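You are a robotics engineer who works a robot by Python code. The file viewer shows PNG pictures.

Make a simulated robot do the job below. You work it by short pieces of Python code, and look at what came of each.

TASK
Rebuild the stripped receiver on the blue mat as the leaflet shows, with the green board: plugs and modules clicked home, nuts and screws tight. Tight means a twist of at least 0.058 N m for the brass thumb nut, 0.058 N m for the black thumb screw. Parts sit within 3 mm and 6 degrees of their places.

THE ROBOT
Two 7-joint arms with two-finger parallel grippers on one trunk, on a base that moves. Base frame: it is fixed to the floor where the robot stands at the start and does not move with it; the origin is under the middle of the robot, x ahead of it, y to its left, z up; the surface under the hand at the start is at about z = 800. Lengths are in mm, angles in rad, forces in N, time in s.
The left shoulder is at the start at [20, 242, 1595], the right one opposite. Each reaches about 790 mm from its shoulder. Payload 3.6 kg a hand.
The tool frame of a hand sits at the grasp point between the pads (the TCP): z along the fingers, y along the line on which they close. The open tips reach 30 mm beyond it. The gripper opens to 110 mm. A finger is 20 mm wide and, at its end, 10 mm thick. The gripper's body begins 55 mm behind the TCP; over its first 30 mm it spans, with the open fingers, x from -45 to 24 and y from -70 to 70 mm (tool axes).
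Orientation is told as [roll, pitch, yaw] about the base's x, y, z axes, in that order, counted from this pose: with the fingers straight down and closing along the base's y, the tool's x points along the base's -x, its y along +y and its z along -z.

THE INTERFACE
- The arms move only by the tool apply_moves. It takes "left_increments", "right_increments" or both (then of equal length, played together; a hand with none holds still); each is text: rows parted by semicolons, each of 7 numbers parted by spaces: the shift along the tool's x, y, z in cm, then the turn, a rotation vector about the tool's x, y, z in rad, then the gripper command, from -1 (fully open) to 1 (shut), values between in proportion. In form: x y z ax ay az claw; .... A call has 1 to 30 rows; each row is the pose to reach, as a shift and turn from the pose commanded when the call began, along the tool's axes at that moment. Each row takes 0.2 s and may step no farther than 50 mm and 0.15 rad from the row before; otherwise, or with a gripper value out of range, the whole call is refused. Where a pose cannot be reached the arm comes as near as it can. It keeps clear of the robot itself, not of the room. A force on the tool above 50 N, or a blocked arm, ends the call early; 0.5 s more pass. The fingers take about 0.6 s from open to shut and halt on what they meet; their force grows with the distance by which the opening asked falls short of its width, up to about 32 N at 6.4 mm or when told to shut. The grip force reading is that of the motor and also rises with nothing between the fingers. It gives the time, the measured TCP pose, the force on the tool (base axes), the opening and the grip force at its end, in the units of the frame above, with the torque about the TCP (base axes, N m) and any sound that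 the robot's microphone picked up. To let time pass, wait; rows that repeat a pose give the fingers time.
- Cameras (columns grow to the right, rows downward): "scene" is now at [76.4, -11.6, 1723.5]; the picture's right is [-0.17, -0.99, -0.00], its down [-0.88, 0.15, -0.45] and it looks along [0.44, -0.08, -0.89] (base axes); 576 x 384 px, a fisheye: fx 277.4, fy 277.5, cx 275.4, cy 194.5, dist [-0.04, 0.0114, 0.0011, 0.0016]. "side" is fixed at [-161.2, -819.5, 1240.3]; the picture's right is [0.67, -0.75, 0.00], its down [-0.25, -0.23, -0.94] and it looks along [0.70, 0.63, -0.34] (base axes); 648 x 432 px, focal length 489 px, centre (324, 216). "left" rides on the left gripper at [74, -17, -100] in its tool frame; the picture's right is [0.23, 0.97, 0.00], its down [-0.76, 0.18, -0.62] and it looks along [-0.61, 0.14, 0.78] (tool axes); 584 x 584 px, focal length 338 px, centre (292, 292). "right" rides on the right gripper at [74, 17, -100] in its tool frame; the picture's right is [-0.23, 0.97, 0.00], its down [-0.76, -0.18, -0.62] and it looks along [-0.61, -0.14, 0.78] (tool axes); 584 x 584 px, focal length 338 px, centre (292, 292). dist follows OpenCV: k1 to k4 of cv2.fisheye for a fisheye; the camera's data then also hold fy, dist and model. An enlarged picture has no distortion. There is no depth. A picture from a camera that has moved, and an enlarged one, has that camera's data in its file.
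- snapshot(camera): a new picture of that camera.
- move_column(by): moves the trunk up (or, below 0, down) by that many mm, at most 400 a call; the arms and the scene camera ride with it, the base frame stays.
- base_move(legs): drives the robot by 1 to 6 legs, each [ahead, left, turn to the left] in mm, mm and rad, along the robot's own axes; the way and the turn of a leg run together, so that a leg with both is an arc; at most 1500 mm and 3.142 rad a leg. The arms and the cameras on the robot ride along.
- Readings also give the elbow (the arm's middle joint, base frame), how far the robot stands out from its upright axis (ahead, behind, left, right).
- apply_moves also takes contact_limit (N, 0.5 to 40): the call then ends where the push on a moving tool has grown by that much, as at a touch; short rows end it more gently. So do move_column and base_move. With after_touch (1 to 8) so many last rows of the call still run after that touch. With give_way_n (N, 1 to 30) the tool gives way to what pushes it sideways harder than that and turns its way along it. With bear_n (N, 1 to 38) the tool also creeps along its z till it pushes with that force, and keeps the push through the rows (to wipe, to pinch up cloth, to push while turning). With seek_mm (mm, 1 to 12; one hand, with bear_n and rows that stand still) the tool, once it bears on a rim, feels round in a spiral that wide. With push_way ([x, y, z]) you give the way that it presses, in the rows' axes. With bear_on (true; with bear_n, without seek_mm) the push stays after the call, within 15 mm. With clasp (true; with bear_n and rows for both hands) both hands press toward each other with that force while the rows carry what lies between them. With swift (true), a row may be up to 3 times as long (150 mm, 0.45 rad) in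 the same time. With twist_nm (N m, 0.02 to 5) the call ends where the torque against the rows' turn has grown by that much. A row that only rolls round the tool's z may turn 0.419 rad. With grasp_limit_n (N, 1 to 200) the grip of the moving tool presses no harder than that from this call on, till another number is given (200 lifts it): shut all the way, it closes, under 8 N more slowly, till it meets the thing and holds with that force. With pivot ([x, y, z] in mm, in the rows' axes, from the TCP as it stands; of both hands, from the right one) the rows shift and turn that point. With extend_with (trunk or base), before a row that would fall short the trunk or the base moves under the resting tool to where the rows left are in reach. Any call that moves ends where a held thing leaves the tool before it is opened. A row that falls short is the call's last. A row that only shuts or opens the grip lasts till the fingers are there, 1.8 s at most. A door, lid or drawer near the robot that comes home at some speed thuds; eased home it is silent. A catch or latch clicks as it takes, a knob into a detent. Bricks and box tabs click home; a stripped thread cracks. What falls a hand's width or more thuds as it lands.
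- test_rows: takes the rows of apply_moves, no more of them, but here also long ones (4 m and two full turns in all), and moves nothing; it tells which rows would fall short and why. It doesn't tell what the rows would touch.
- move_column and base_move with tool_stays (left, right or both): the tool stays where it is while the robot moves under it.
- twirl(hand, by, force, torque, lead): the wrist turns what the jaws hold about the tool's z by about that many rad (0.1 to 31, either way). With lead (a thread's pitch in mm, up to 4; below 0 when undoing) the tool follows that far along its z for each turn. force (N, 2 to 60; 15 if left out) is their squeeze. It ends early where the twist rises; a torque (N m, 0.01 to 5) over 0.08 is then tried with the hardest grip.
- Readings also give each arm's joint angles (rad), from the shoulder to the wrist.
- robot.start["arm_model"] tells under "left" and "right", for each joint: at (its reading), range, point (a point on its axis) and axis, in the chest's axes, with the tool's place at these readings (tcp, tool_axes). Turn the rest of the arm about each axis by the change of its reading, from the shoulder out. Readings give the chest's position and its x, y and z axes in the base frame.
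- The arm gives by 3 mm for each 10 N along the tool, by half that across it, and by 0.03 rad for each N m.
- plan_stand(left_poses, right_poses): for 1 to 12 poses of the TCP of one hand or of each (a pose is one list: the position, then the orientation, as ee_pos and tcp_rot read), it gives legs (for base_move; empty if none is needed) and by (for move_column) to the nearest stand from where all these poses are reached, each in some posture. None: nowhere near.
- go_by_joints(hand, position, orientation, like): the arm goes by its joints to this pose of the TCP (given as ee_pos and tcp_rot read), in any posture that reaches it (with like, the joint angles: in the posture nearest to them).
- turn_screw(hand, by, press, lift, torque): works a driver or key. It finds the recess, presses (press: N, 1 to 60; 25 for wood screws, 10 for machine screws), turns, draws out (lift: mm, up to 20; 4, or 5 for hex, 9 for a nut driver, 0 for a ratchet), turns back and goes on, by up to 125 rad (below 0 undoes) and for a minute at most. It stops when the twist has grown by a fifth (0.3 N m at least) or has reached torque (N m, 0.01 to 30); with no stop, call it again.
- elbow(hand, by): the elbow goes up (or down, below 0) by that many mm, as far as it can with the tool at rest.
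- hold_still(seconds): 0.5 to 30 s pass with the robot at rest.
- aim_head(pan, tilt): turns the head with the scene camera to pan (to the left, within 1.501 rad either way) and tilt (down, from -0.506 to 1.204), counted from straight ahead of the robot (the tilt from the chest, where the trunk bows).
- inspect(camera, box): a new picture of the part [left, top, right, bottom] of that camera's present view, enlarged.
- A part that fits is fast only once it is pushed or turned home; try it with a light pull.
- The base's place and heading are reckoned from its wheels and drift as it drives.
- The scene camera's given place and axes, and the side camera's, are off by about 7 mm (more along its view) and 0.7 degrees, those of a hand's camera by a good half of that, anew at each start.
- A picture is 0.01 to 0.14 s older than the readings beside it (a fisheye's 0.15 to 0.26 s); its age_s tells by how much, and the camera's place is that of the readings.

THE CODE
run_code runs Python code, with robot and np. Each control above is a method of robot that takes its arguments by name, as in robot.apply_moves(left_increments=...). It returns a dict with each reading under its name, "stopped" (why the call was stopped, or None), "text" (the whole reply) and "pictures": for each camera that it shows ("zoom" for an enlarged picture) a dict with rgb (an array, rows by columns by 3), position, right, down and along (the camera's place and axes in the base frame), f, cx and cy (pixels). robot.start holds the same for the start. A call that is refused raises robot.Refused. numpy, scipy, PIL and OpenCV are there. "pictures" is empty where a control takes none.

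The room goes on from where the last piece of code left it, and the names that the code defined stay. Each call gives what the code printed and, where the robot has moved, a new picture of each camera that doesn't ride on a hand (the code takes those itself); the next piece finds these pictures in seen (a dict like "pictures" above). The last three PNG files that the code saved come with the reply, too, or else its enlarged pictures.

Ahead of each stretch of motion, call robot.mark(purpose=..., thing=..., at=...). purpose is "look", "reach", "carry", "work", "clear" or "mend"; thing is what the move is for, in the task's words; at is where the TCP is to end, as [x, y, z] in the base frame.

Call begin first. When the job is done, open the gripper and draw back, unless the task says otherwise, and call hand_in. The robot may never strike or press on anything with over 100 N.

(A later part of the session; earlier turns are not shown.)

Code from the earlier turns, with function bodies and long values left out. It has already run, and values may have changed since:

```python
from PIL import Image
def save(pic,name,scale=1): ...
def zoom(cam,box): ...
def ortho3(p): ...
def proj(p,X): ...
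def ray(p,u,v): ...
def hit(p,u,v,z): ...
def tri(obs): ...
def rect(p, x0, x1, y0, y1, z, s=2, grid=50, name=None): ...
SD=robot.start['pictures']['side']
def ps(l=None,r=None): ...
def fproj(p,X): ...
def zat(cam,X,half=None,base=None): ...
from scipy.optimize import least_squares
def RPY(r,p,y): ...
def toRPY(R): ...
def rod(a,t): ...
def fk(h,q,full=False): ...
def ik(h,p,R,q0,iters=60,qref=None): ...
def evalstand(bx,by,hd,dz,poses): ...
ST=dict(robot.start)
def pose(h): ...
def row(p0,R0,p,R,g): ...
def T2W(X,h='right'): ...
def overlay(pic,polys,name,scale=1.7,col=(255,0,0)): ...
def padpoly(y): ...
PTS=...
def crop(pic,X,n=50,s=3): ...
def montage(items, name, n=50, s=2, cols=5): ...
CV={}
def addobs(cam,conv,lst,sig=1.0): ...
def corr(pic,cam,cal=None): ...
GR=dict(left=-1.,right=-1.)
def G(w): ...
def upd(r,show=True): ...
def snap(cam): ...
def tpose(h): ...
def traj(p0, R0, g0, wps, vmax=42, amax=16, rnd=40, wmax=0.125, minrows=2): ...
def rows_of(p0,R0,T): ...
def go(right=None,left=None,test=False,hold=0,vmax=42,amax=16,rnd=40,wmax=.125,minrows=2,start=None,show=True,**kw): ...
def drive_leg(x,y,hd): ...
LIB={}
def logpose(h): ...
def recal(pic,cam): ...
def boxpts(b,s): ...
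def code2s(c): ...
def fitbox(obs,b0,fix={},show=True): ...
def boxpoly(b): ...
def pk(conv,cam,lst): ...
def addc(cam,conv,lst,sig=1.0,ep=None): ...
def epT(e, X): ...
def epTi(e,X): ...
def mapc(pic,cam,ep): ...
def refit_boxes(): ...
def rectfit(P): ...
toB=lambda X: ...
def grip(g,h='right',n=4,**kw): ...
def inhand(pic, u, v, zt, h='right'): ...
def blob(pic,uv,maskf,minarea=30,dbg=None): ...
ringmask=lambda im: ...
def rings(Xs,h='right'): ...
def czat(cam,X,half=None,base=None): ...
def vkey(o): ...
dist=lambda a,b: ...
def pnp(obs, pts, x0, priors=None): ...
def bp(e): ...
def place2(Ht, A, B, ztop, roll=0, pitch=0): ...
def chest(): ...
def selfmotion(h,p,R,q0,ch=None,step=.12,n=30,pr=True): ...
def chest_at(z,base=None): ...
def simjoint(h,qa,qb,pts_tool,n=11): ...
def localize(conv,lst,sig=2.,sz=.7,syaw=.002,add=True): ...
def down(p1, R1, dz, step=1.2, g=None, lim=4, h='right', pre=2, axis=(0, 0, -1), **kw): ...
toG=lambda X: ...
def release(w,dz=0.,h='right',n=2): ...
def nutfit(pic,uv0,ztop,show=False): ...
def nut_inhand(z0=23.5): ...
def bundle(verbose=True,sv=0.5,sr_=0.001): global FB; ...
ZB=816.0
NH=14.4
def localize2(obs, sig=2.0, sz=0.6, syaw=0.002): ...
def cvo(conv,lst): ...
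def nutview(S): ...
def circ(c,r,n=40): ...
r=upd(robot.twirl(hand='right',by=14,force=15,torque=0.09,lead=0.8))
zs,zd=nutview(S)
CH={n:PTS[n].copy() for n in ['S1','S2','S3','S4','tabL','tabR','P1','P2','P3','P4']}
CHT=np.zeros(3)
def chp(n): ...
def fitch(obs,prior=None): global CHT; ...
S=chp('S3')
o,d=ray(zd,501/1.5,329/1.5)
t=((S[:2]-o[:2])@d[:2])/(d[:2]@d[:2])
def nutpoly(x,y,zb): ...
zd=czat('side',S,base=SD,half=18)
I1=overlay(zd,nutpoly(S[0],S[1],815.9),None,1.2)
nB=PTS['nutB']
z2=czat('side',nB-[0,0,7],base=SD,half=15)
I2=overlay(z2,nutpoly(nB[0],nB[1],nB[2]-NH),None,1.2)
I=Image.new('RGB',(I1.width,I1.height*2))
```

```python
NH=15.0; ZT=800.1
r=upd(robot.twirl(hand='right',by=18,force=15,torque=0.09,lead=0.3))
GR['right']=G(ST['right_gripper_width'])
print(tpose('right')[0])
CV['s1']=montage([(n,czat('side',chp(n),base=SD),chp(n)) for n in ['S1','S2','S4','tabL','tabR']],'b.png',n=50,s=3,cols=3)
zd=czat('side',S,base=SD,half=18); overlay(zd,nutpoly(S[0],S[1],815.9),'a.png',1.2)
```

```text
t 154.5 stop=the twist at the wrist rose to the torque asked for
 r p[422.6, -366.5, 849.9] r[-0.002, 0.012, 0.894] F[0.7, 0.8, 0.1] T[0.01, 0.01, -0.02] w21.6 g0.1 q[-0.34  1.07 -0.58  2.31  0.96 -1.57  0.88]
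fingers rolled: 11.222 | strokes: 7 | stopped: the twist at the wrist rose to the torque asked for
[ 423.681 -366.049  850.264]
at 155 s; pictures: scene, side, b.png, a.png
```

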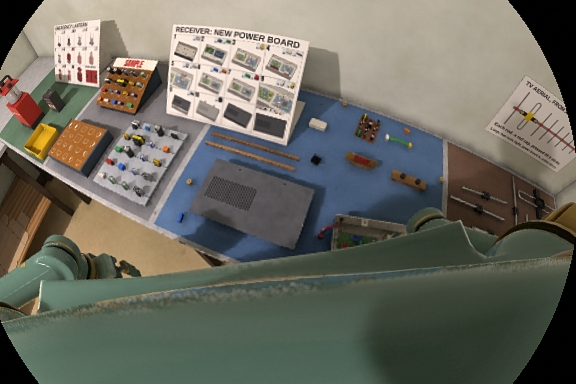

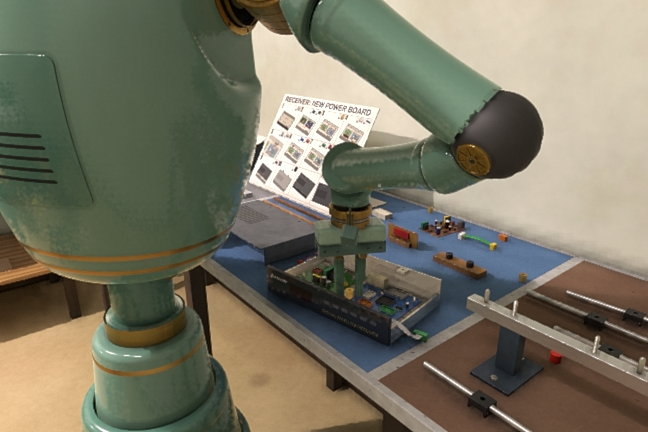

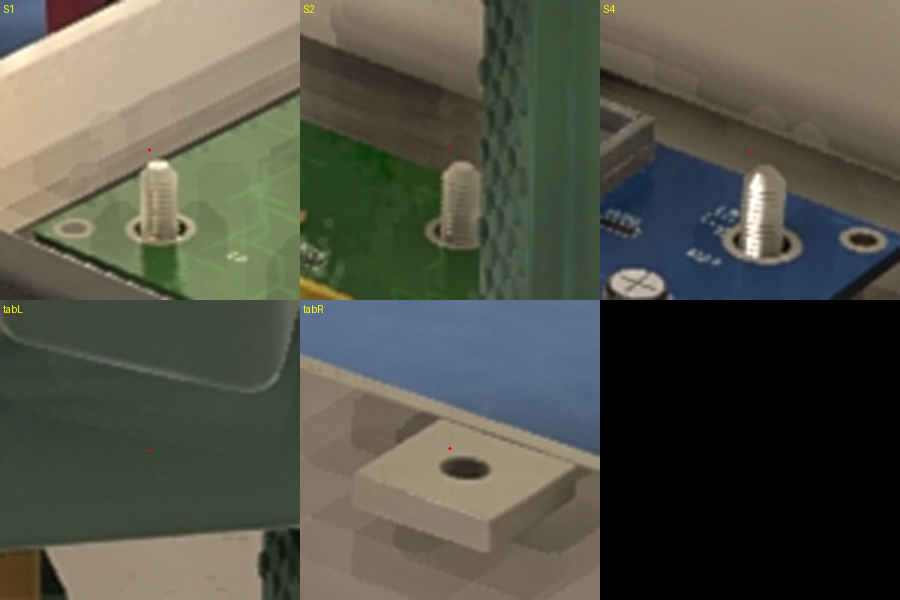

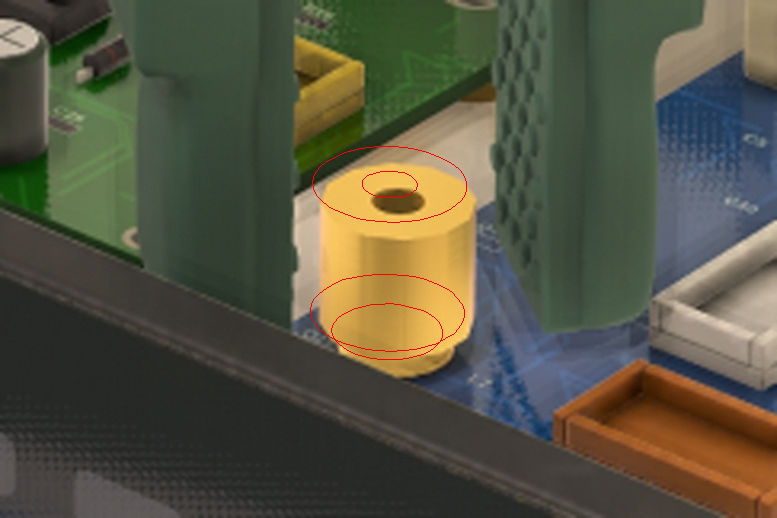

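```python
fitch([CV['s1'](u,v) for u,v in [(158.5,163),(461,164),(765,168),(465,468)]])
S=chp('S3'); o,d=ray(zd,398/1.2,201/1.2); t=((S[:2]-o[:2])@d[:2])/(d[:2]@d[:2]); print('nut top',S,o+t*d)
# neighbours, from pictures taken before the chassis moved
zb_=mapc(LIB['sd_blue_in'],'side',0); zg_=mapc(LIB['sd_green_in'],'side',0); r9=mapc(LIB['r9_all'],'right',1)
bl=mapc(LIB['blue_close'],'right',1)
b1,b2=PTS['bh1'],PTS['bh2']
def relB(X):
    d=b2-b1; a=np.arctan2(d[1],d[0])-np.arctan2(-44.72,32.02); return rod([0,0,1],-a)@(X-(b1+b2)/2)
def inB(x): 
    A,B=CH['S3'],CH['S4']; d=B-A; a=np.arctan2(d[1],d[0])-np.arctan2(-44.72,32.02); c=(A+B)/2; c[2]=815.9; return rod([0,0,1],a)@np.asarray(x,float)+c
def inG(x):
    A,B=CH['S1'],CH['S2']; d=B-A; a=np.arctan2(d[1],d[0])-np.arctan2(-38.9,25.96); c=(A+B)/2; c[2]=815.9; return rod([0,0,1],a)@np.asarray(x,float)+c
for h_ in (6,7,8,9,10):
    x=relB(hit(bl,112/1.7,547/1.7,b1[2]+h_)); print(h_,x,proj(zb_,inB(x))*1.5,'seen (589,342)',np.linalg.norm(x[:2]-[32,-44.7]))
gl=mapc(LIB['green_close'],'right',1); g1,g2=PTS['gh1'],PTS['gh2']
def relG(X):
    d=g2-g1; a=np.arctan2(d[1],d[0])-np.arctan2(-38.9,25.96); return rod([0,0,1],-a)@(X-(g1+g2)/2)
for h_ in (11,13,15):
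    x=relG(hit(gl,570/1.7,335/1.7,g1[2]+h_)); print(h_,x,proj(zg_,inG(x))*1.5,'seen (343,289)',np.linalg.norm(x[:2]-[-26,38.9]))
```

```text
chassis [-3.492 -5.862 -0.001] res [-0.1  0.1  0.3 -0.1  0.1  0.7 -0.3 -0.8]
nut top [ 423.147 -367.492  824.157] [ 423.054 -367.374  831.039]
6 [  6.442 -47.856   6.017] [593.616 353.784] seen (589,342) 25.751917882199034
7 [  6.182 -47.348   7.017] [590.812 348.674] seen (589,342) 25.953098959142835
8 [  5.923 -46.84    8.017] [588.006 343.561] seen (589,342) 26.165168705654647
9 [  5.663 -46.333   9.017] [585.199 338.446] seen (589,342) 26.387864598114927
10 [  5.403 -45.825  10.017] [582.391 333.327] seen (589,342) 26.62091996048013
11 [-23.168  14.788  10.97 ] [342.56  297.433] seen (343,289) 24.277551419049693
13 [-23.735  14.764  12.97 ] [340.676 289.702] seen (343,289) 24.24238093414433
15 [-24.302  14.739  14.97 ] [338.787 281.952] seen (343,289) 24.220466241928975
at 155 s; pictures: none, as the robot has not moved
```

```python
robot.mark(purpose='reach',thing='brass thumb nut',at=[708,-559,839.5])
p,R=tpose('right'); nB=PTS['nutB']
mv=dict(right=[([p[0],p[1],905],None,None),([nB[0]-25,nB[1]+15,895],RPY(0,0,.5),G(28)),([nB[0],nB[1],860],None,None)],rnd=26,vmax=44,amax=14)
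go(**mv,test=True)
r=go(**mv); print(r['right_elbow']); logpose('right')
zn=czat('right',nB); overlay(zn,[[nB]],'a.png',1.5)
```

```text
13 rows: every row is in reach
t 157.9 stop=None
 r p[705.4, -558.5, 860.1] r[0.001, 0.003, 0.504] F[-0.4, -0.2, 0.0] T[-0.01, -0.01, -0.02] w27.3 g0.1 q[ 0.27  1.05 -0.39  1.2   1.58 -1.51  0.14]
right joints allow a turn about the tool's z of: [2.793, -3.142]
  r cam-pose [ 707.98 -558.61  860.47] [0.    0.002 0.505] err [-0.21  0.15  0.47]
[435.4, -586.2, 1147.4]
at 158 s; pictures: scene, side, a.png
```

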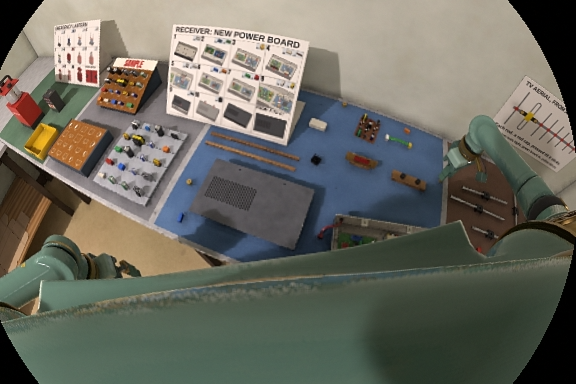

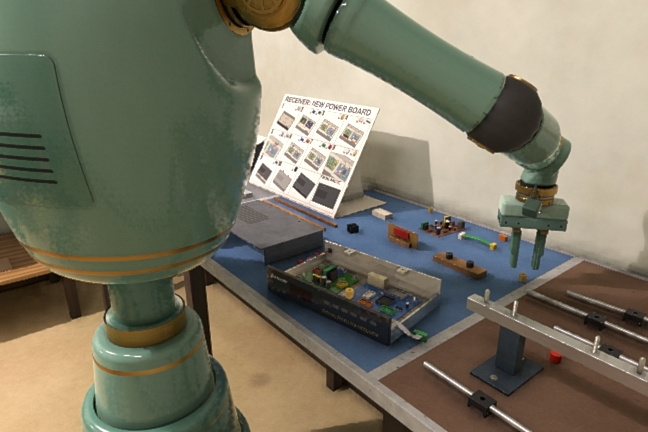

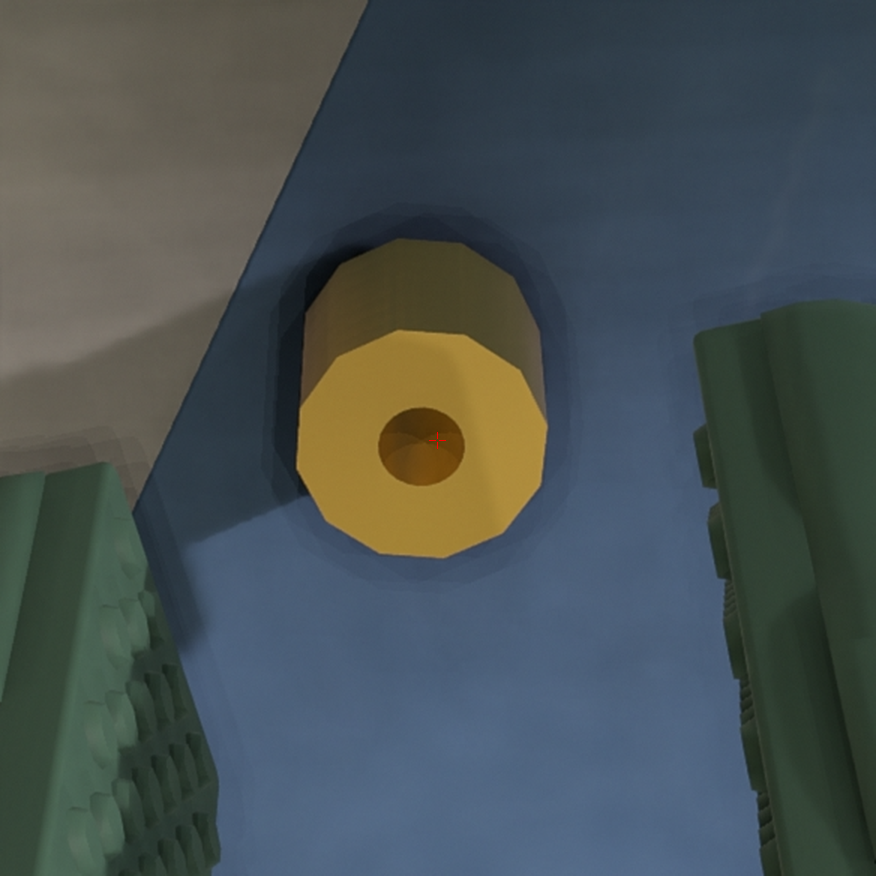

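```python
def nutpick(pic,cor,z0,k=1.5,yaw0=0.5):
    P=np.array([hit(pic,u/k,v/k,z0) for u,v in cor]); A=np.c_[2*P[:,:2],np.ones(len(P))]; s=np.linalg.lstsq(A,(P[:,:2]**2).sum(1),rcond=None)[0]
    c=np.r_[s[:2],z0]; rad=np.sqrt(s[2]+s[0]**2+s[1]**2); ang=np.arctan2(P[:,1]-c[1],P[:,0]-c[0]); a=np.angle(np.exp(12j*ang).mean())/12+np.pi/12
    a+=np.round((yaw0-a)/(np.pi/6))*np.pi/6; cam=pic['position']; c2=cam+(c-cam)*7.03/rad
    print('  nut',c.round(2),'dia %.2f'%(2*rad),'by size',c2.round(2),'flats %.3f'%a); return c,a
c,a=nutpick(zn,[(401,329),(465,335),(520,370),(548,426),(540,487),(503,535),(443,558),(379,553),(325,521),(297,467),(300,406),(337,357)],815.1,yaw0=.6)
r=go(right=[([c[0],c[1],839.3],RPY(0,0,a),None)],vmax=14,amax=7)
p,R=tpose('right'); zn=czat('right',c); o=nutfit(zn,proj(zn,c),815.1); print('in tool',[(q[0]-p)@R for q in o]); overlay(zn,[[p+R@[0,0,p[2]-815.1]]],'a.png',1.5)
```

```text
nut [ 708.9  -559.45  815.1 ] dia 13.99 by size [ 709.26 -559.35  814.37] flats 0.708
t 159.1 stop=None
 r p[707.8, -559.2, 839.3] r[0.002, -0.005, 0.704] F[-1.1, 0.2, -0.3] T[-0.02, 0.0, -0.03] w27.3 g0.1 q[ 0.29  1.   -0.4   1.12  1.53 -1.46 -0.13]
right joints allow a turn about the tool's z of: [3.142, -2.793]
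  r cam-pose [ 709.58 -559.76  839.67] [ 0.003 -0.006  0.703] err [ 0.68 -0.31  0.37]
  circle [ 708.6  -559.18  815.1 ] dia 13.48 sd 0.07
  circle [ 708.56 -559.22  815.1 ] dia 4.75 sd 0.03
in tool [array([ 0.505,  1.017, 24.571]), array([ 0.566,  1.013, 24.571])]
at 159 s; pictures: scene, side, a.png
```

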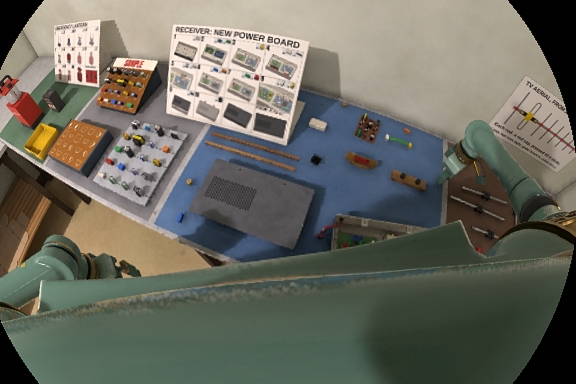

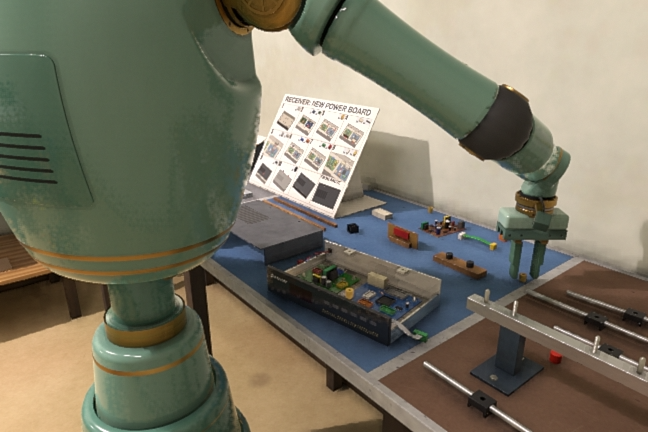

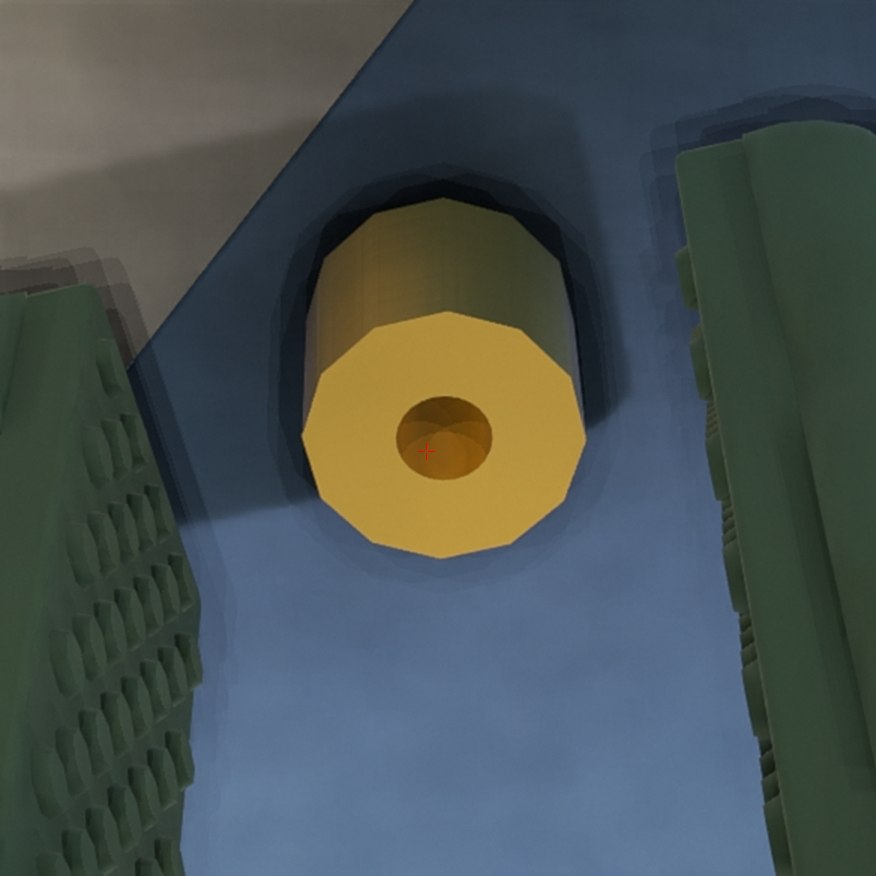

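```python
r=grip(1.,n=1)
p,R=tpose('right'); Nt=np.array([.55,0,24.6])
zf=mapc(zoom('right',[200,180,400,380]),'right',1); overlay(zf,[[p+R@Nt]],'a.png',1.7)
def onx(pic,u,v,x=10):
    p,R=tpose('right'); o,d=ray(pic,u,v); o=R.T@(o-p); d=R.T@d; return o+d*(x-o[0])/d[0]
zr=mapc(LIB['sd_blue_in'],'side',0)
print('rear wall top right',hit(zr,893/1.5,134/1.5,852.4),'right wall top',hit(zr,868/1.5,259/1.5,822))
```

```text
t 159.7 stop=None
 r p[707.9, -559.1, 838.8] r[-0.002, -0.003, 0.706] F[0.3, 0.5, -0.1] T[0.0, 0.01, -0.01] w12.5 g31.5 q[ 0.29  1.   -0.4   1.12  1.53 -1.46 -0.12]
right joints allow a turn about the tool's z of: [3.142, -2.793]
rear wall top right [ 525.915 -479.769  852.4  ] right wall top [ 530.152 -474.731  822.   ]
at 160 s; pictures: scene, side, a.png
```

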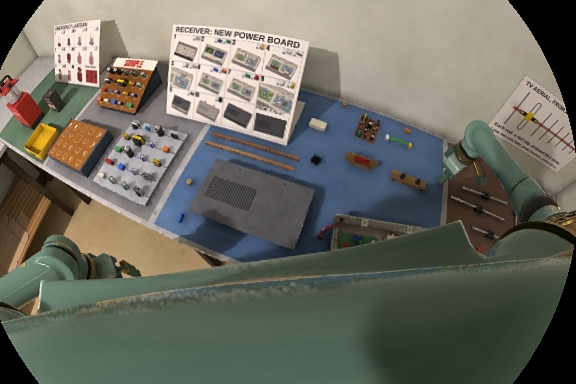

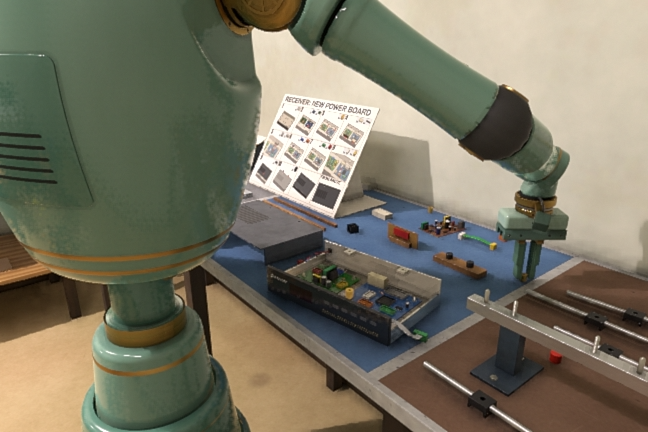

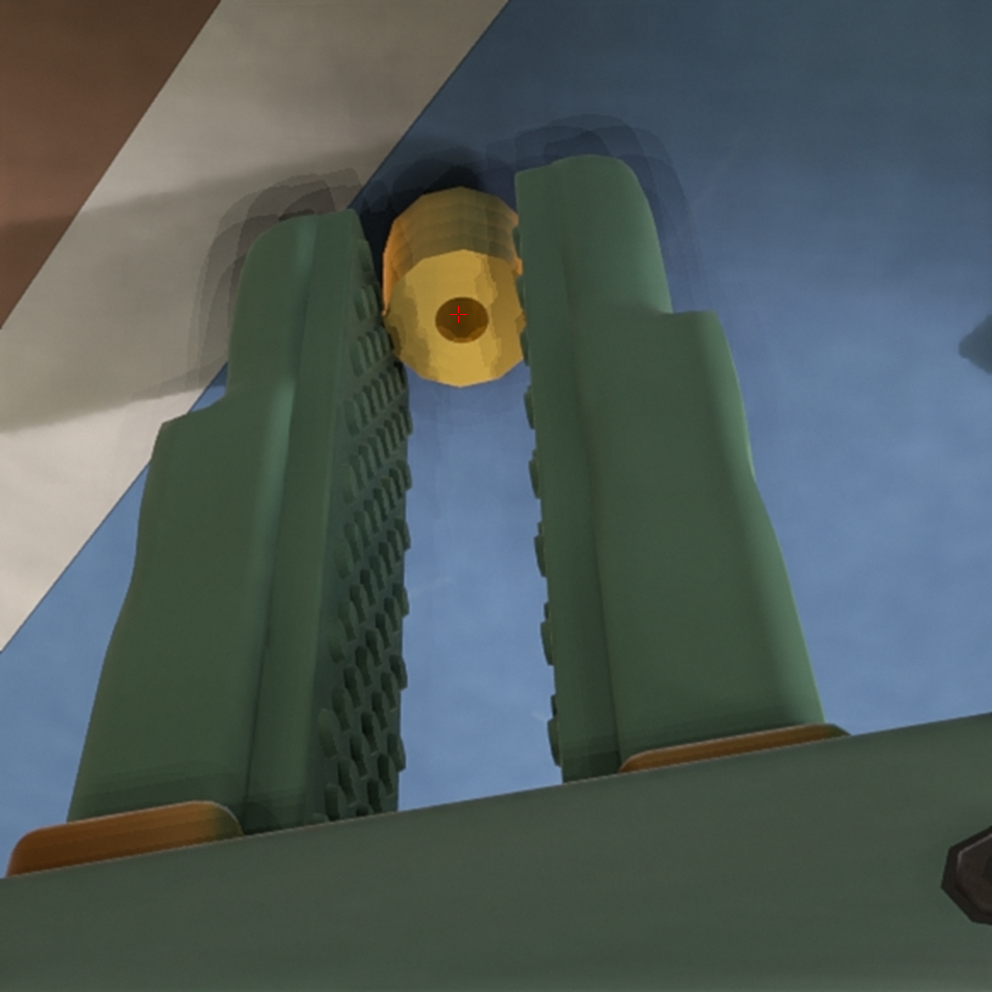

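```python
print([onx(zf,u/1.7,v/1.7).round(1) for u,v in [(716,312),(161,423),(822,722),(68,820),(670,305),(226,390)]])
Nt=inhand(zf,461/1.7,320/1.7,24.6); print(Nt)
S=chp('S4'); Rt=RPY(0,0,1.4); pt=S+[0,0,13+NH]-Rt@Nt; print(pt)
robot.mark(purpose='carry',thing='brass thumb nut',at=[float(S[0]),float(S[1]),859])
p,R=tpose('right')
mv=dict(right=[([p[0]-8,p[1]+4,900],None,None),([pt[0],pt[1],908],Rt,None),(pt,None,None)],rnd=20,vmax=42,amax=12)
go(**mv,test=True)
r=go(**mv); print(r['right_elbow']); logpose('right')
zs,zd=nutview(S)
```

```text
[array([10. , 21.1,  0.9]), array([ 10. , -21.2,   1.2]), array([ 10. ,  21.2, -41.4]), array([ 10. , -21.2, -39.1]), array([10. , 18. ,  3.2]), array([ 10. , -16.3,   4.1])]
[-0.021  0.073 24.6  ]
[ 487.315 -457.067  876.877]
11 rows: every row is in reach
t 162.2 stop=None
 r p[487.3, -456.7, 879.0] r[0.006, 0.002, 1.396] F[0.0, -0.2, 0.4] T[0.01, 0.0, -0.04] w12.5 g31.6 q[-0.52  1.54 -0.4   2.21  1.1  -1.01  0.14]
right joints allow a turn about the tool's z of: [3.142, -3.142]
  r cam-pose [ 487.62 -457.58  878.53] [0.004 0.002 1.397] err [ 0.31 -0.51  1.65]
[403.5, -650.5, 1270.4]
nut bottom [ 487.398 -457.575  838.929] stud [ 487.247 -457.033  824.277]
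at 162 s; pictures: scene, side, a.png, b.png
```

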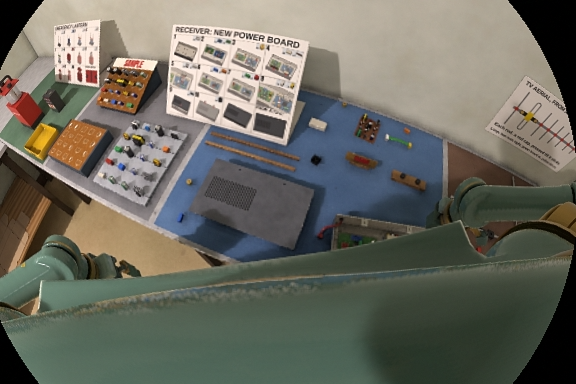

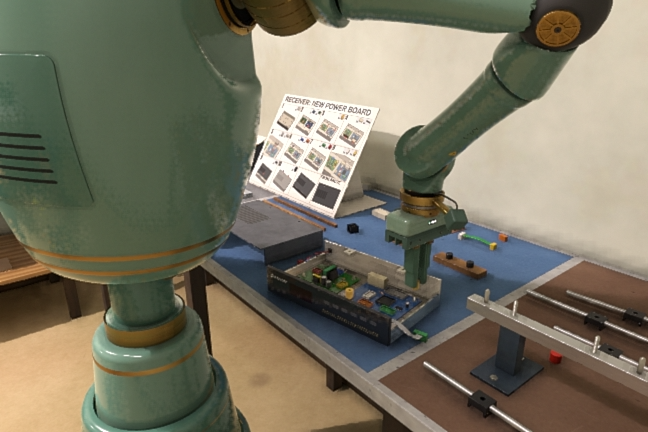

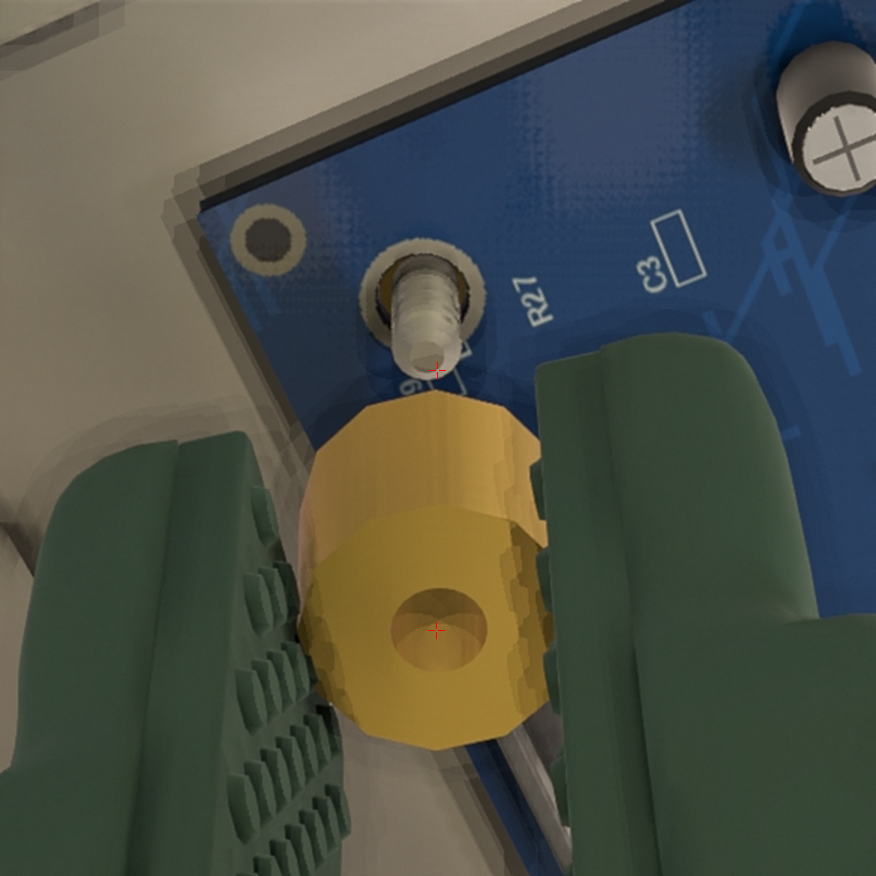

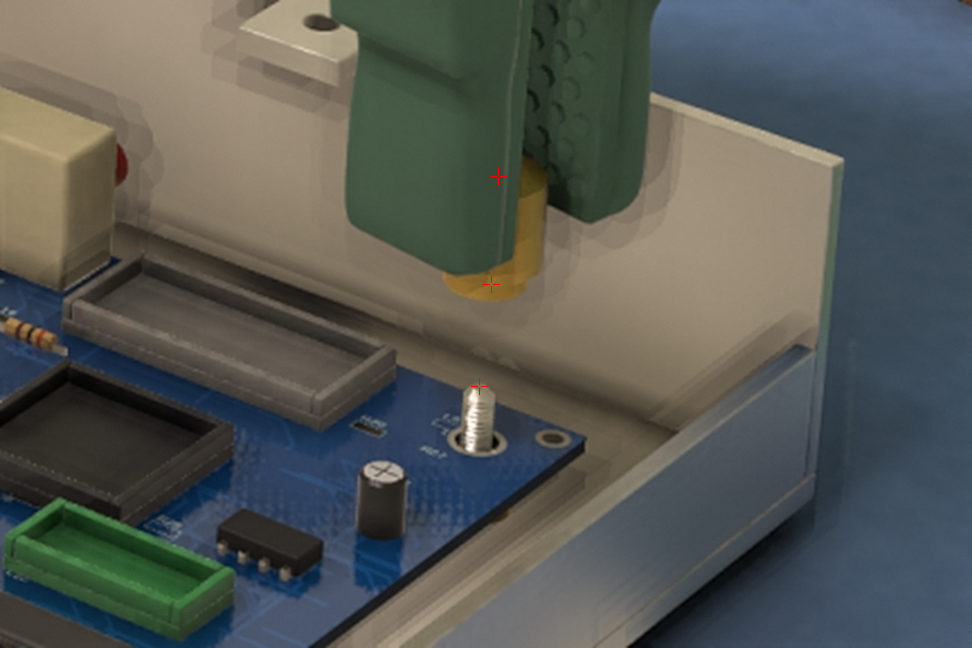

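```python
S=hit(zs,426/1.5,356/1.5,824.3); Nt=inhand(zs,439/1.5,629/1.5,24.6); print(S,Nt)
pt=S+[0,0,8+NH]-Rt@Nt
r=down(pt,Rt,15.5,step=1.2,lim=3,pre=3)
zs,zd=nutview(S)
```

```text
[ 487.497 -458.105  824.3  ] [ 0.01   0.187 24.6  ]
t 166.1 stop=stopped in row 16 (right hand): the force on the tool changed by as much as was asked; the commanded pose now lies on the row's line, as far along as the tool got
 r p[485.5, -458.1, 858.6] r[-0.001, -0.003, 1.404] F[-0.2, 0.1, 1.2] T[0.05, 0.04, -0.03] w12.5 g32.3 q[-0.49  1.44 -0.41  2.15  1.08 -1.04  0.08]
right joints allow a turn about the tool's z of: [3.665, -3.142] | stopped in row 16 (right hand): the force on the tool changed by as much as was asked; the commanded pose now lies on the row's line, as far along as the tool got
  now [ 485.59 -458.39  857.8 ] [-0.002 -0.004  1.406] moved [ -2.03  -0.81 -20.73]
nut bottom [ 485.488 -458.235  818.201] stud [ 487.497 -458.105  824.3  ]
at 166 s; pictures: scene, side, a.png, b.png
```

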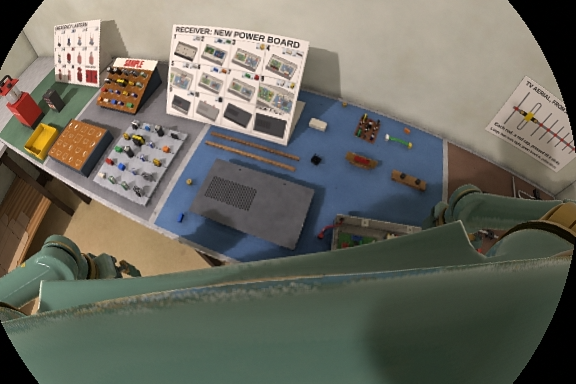

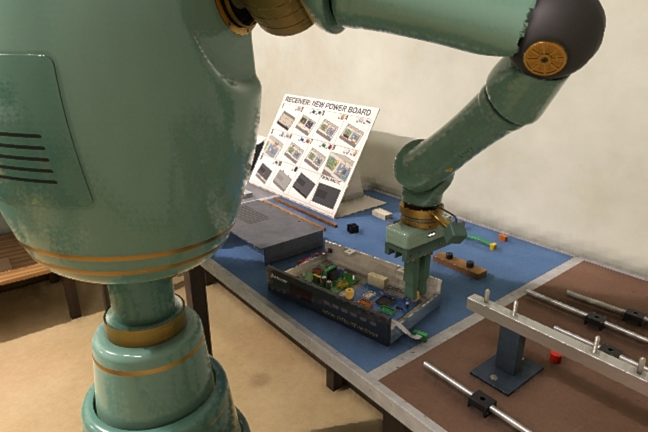

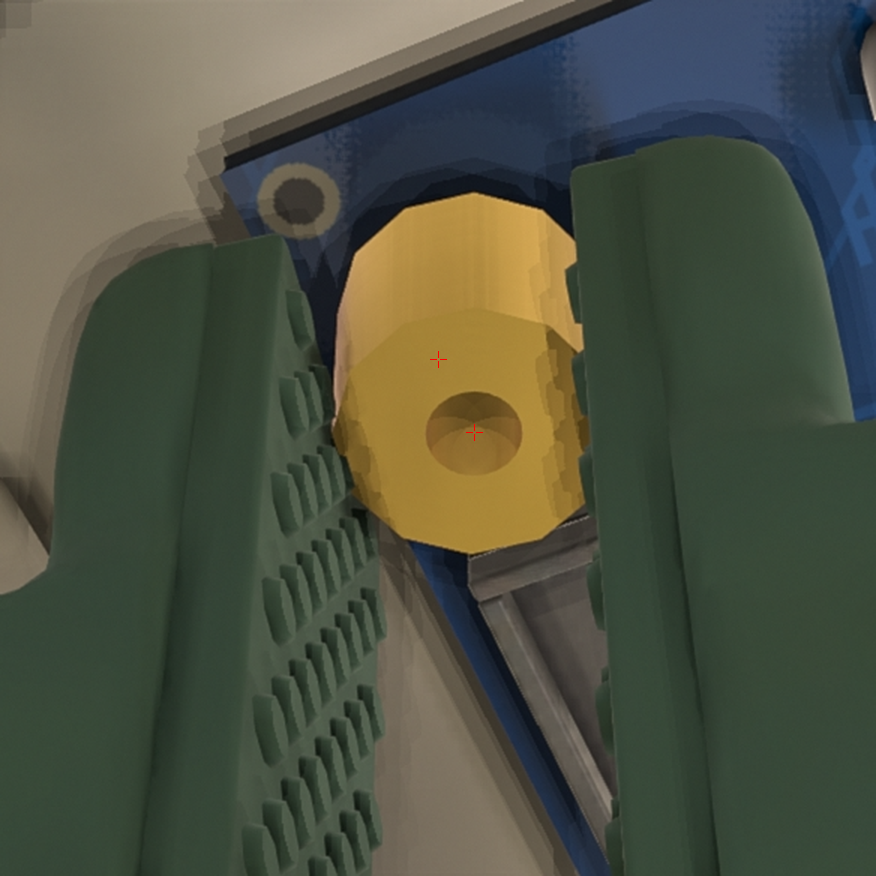

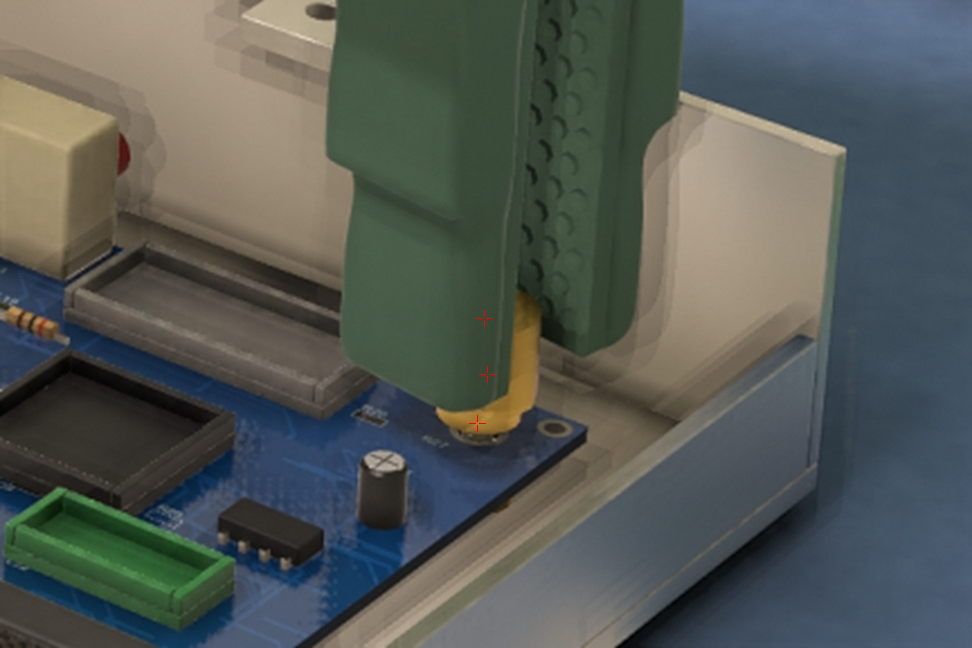

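```python
robot.mark(purpose='work',thing='brass thumb nut',at=[487,-458,855])
r=upd(robot.twirl(hand='right',by=31,force=15,torque=0.09,lead=0.55))
GR['right']=G(ST['right_gripper_width'])
print(tpose('right')[0],r['right_elbow'])
CV['s1']=montage([(n,czat('side',chp(n),base=SD),chp(n)) for n in ['S1','S2','tabL','tabR']],'b.png',n=70,s=3,cols=2)
S=chp('S4'); zd=czat('side',S,base=SD,half=18); overlay(zd,nutpoly(S[0],S[1],815.9),'a.png',1.2)
```

```text
t 231.6 stop=None
 r p[480.5, -465.3, 856.5] r[0.005, -0.019, -1.932] F[-1.0, 0.3, -0.1] T[0.01, 0.01, 0.04] w22.5 g0.0 q[-0.64  0.65  0.24  2.15  1.19 -1.78  3.02]
fingers rolled: 22.166 | strokes: 8
[ 481.071 -465.062  857.394] [228.1, -589.5, 1099.5]
at 232 s; pictures: scene, side, b.png, a.png
```

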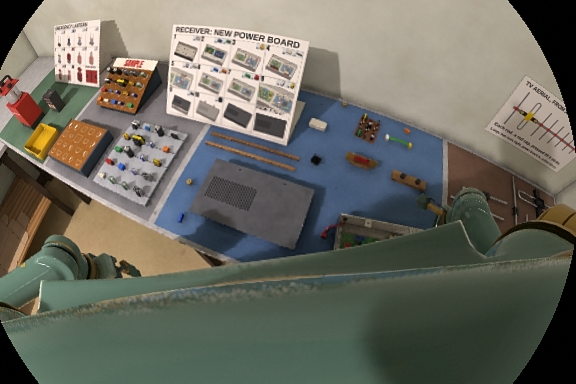

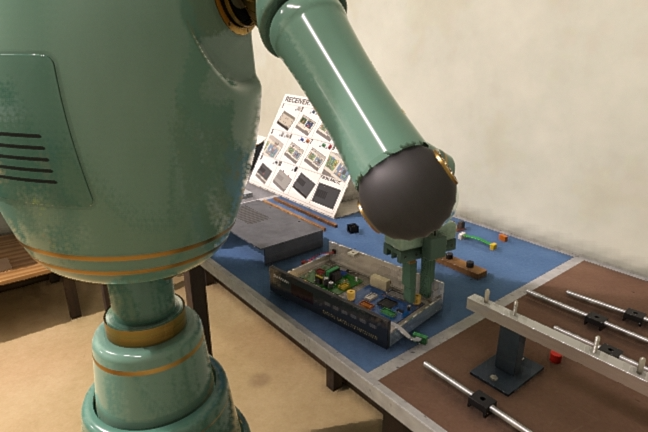

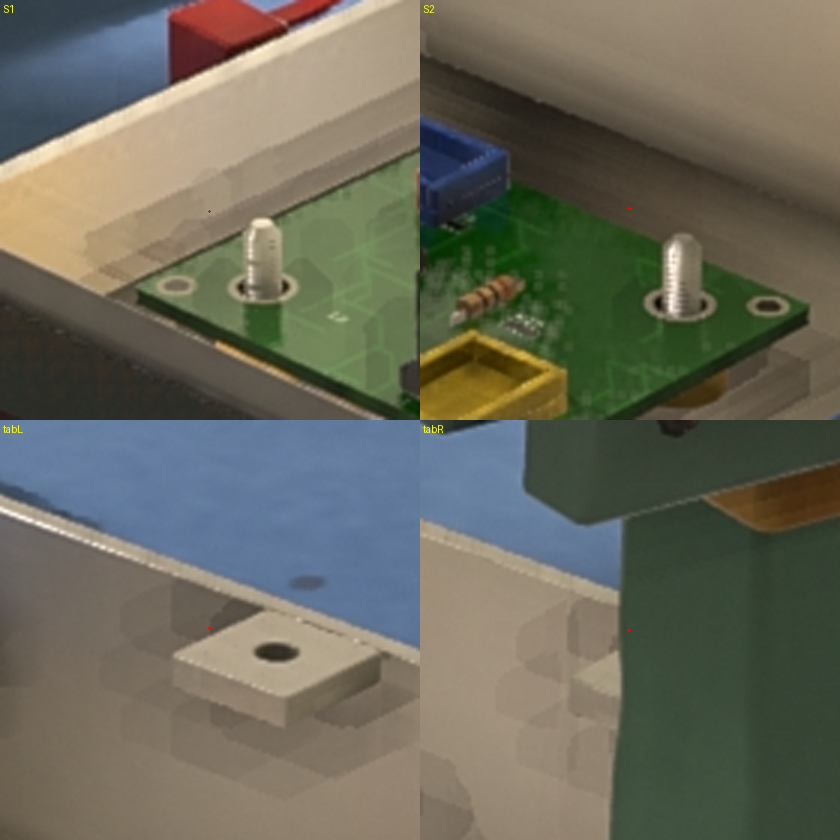

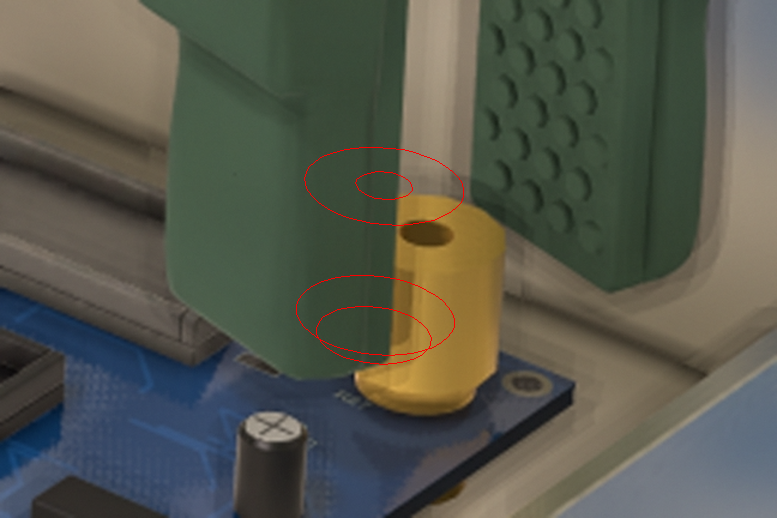

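```python
fitch([CV['s1'](u,v) for u,v in [(261,222),(682,238),(276,652)]])
r=upd(robot.twirl(hand='right',by=6,force=15,torque=0.09,lead=0.55))
GR['right']=G(ST['right_gripper_width'])
print(tpose('right')[0],r['right_elbow'])
CV['s1']=montage([(n,czat('side',chp(n),base=SD),chp(n)) for n in ['S1','S2','tabL','tabR']],'b.png',n=70,s=3,cols=2)
S=chp('S4'); zd=czat('side',S,base=SD,half=18); overlay(zd,nutpoly(S[0],S[1],815.9),'a.png',1.2)
```

```text
chassis [ -5.874 -12.314  -0.041] res [ 0.1  0.2 -0.2 -0.3  0.1  0.2]
t 260.8 stop=the twist at the wrist rose to the torque asked for
 r p[480.5, -466.2, 854.5] r[-0.013, 0.014, 0.549] F[-1.6, 1.0, 0.4] T[0.01, -0.02, -0.02] w21.3 g0.0 q[-0.72  1.26 -0.09  2.15  1.12 -1.22  0.83]
fingers rolled: 3.595 | strokes: 4 | stopped: the twist at the wrist rose to the torque asked for
[ 482.416 -465.637  855.827] [341.3, -653.9, 1215.2]
at 261 s; pictures: scene, side, b.png, a.png
```

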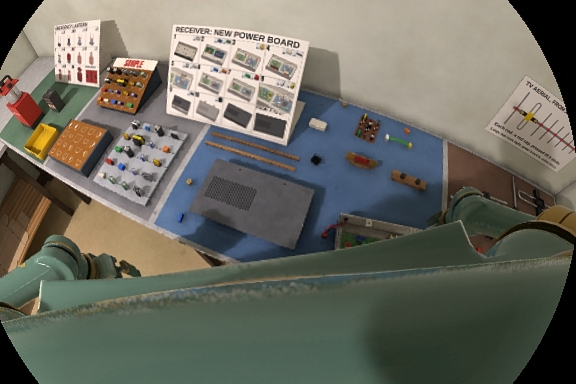

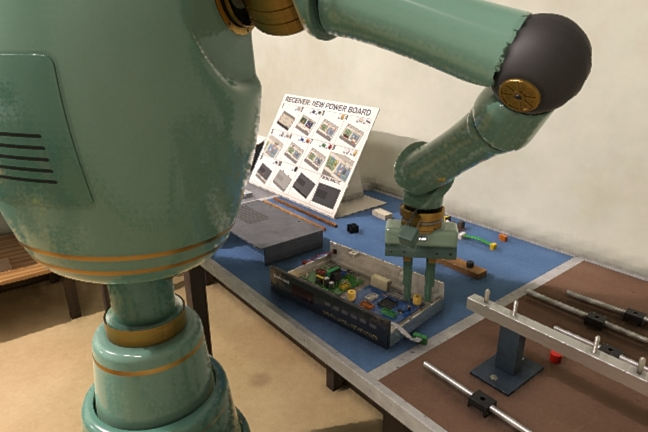

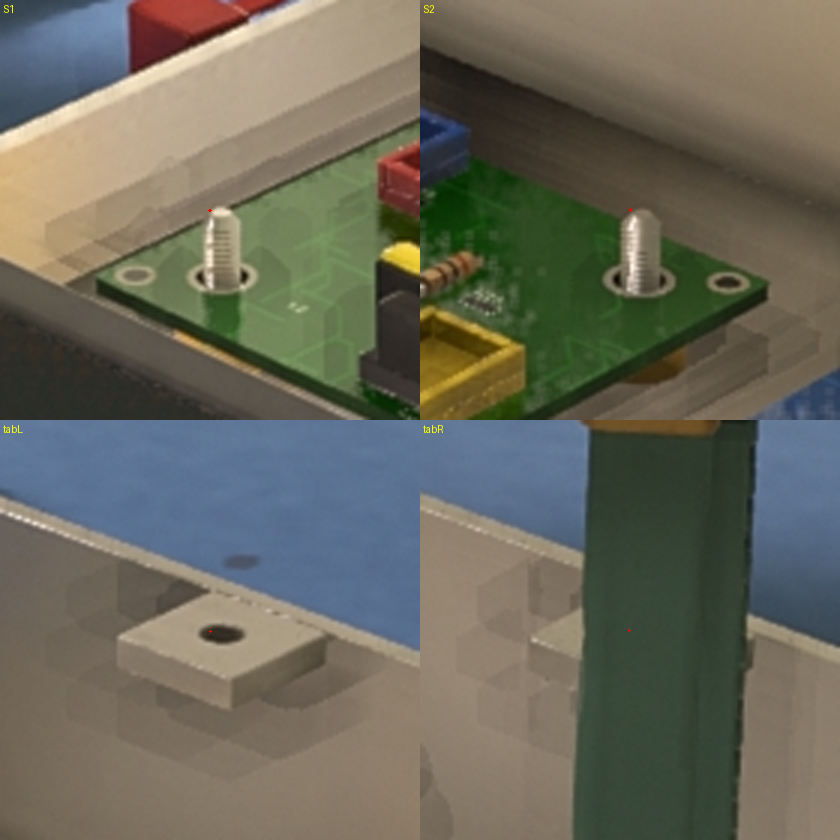

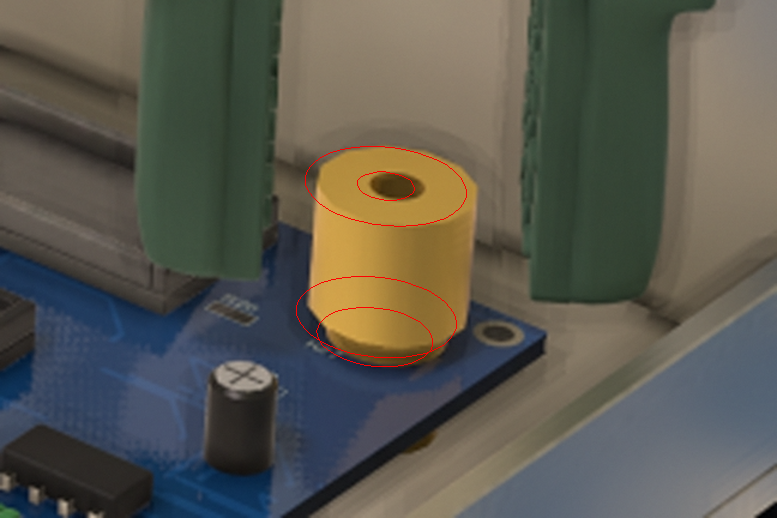

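```python
fitch([CV['s1'](u,v) for u,v in [(221,211),(641,213),(222,634)]])
S=chp('S4'); o,d=ray(zd,397/1.2,187/1.2); t=((S[:2]-o[:2])@d[:2])/(d[:2]@d[:2]); print('nut top',S,o+t*d)
TH=-0.165
def uv_(X): return (rod([0,0,1],-TH)@np.asarray(X,float)).round(1)
zc=mapc(LIB['sc_nutC'],'scene',0); rect(zc,860,1040,-320,-140,800,5,grid=10,name='a.png')
zt_=czat('side',[930,-20,900],half=90,base=SD); save(zt_,'b.png',1.7); LIB['sd_leaf']=zt_
p,R=tpose('right'); zw=czat('side',p+[0,0,130],half=110,base=SD); overlay(zw,[circ(p+[0,0,190],50),circ(p+[0,0,120],50),[p,p+[0,0,260]]],'c.png',1.5)
```

```text
chassis [ -5.754 -13.321  -0.046] res [-0.1  0.1 -0.  -0.   0.1 -0.1]
nut top [ 480.444 -466.204  824.277] [ 480.496 -466.297  831.415]
at 261 s; pictures: a.png, b.png, c.png
```

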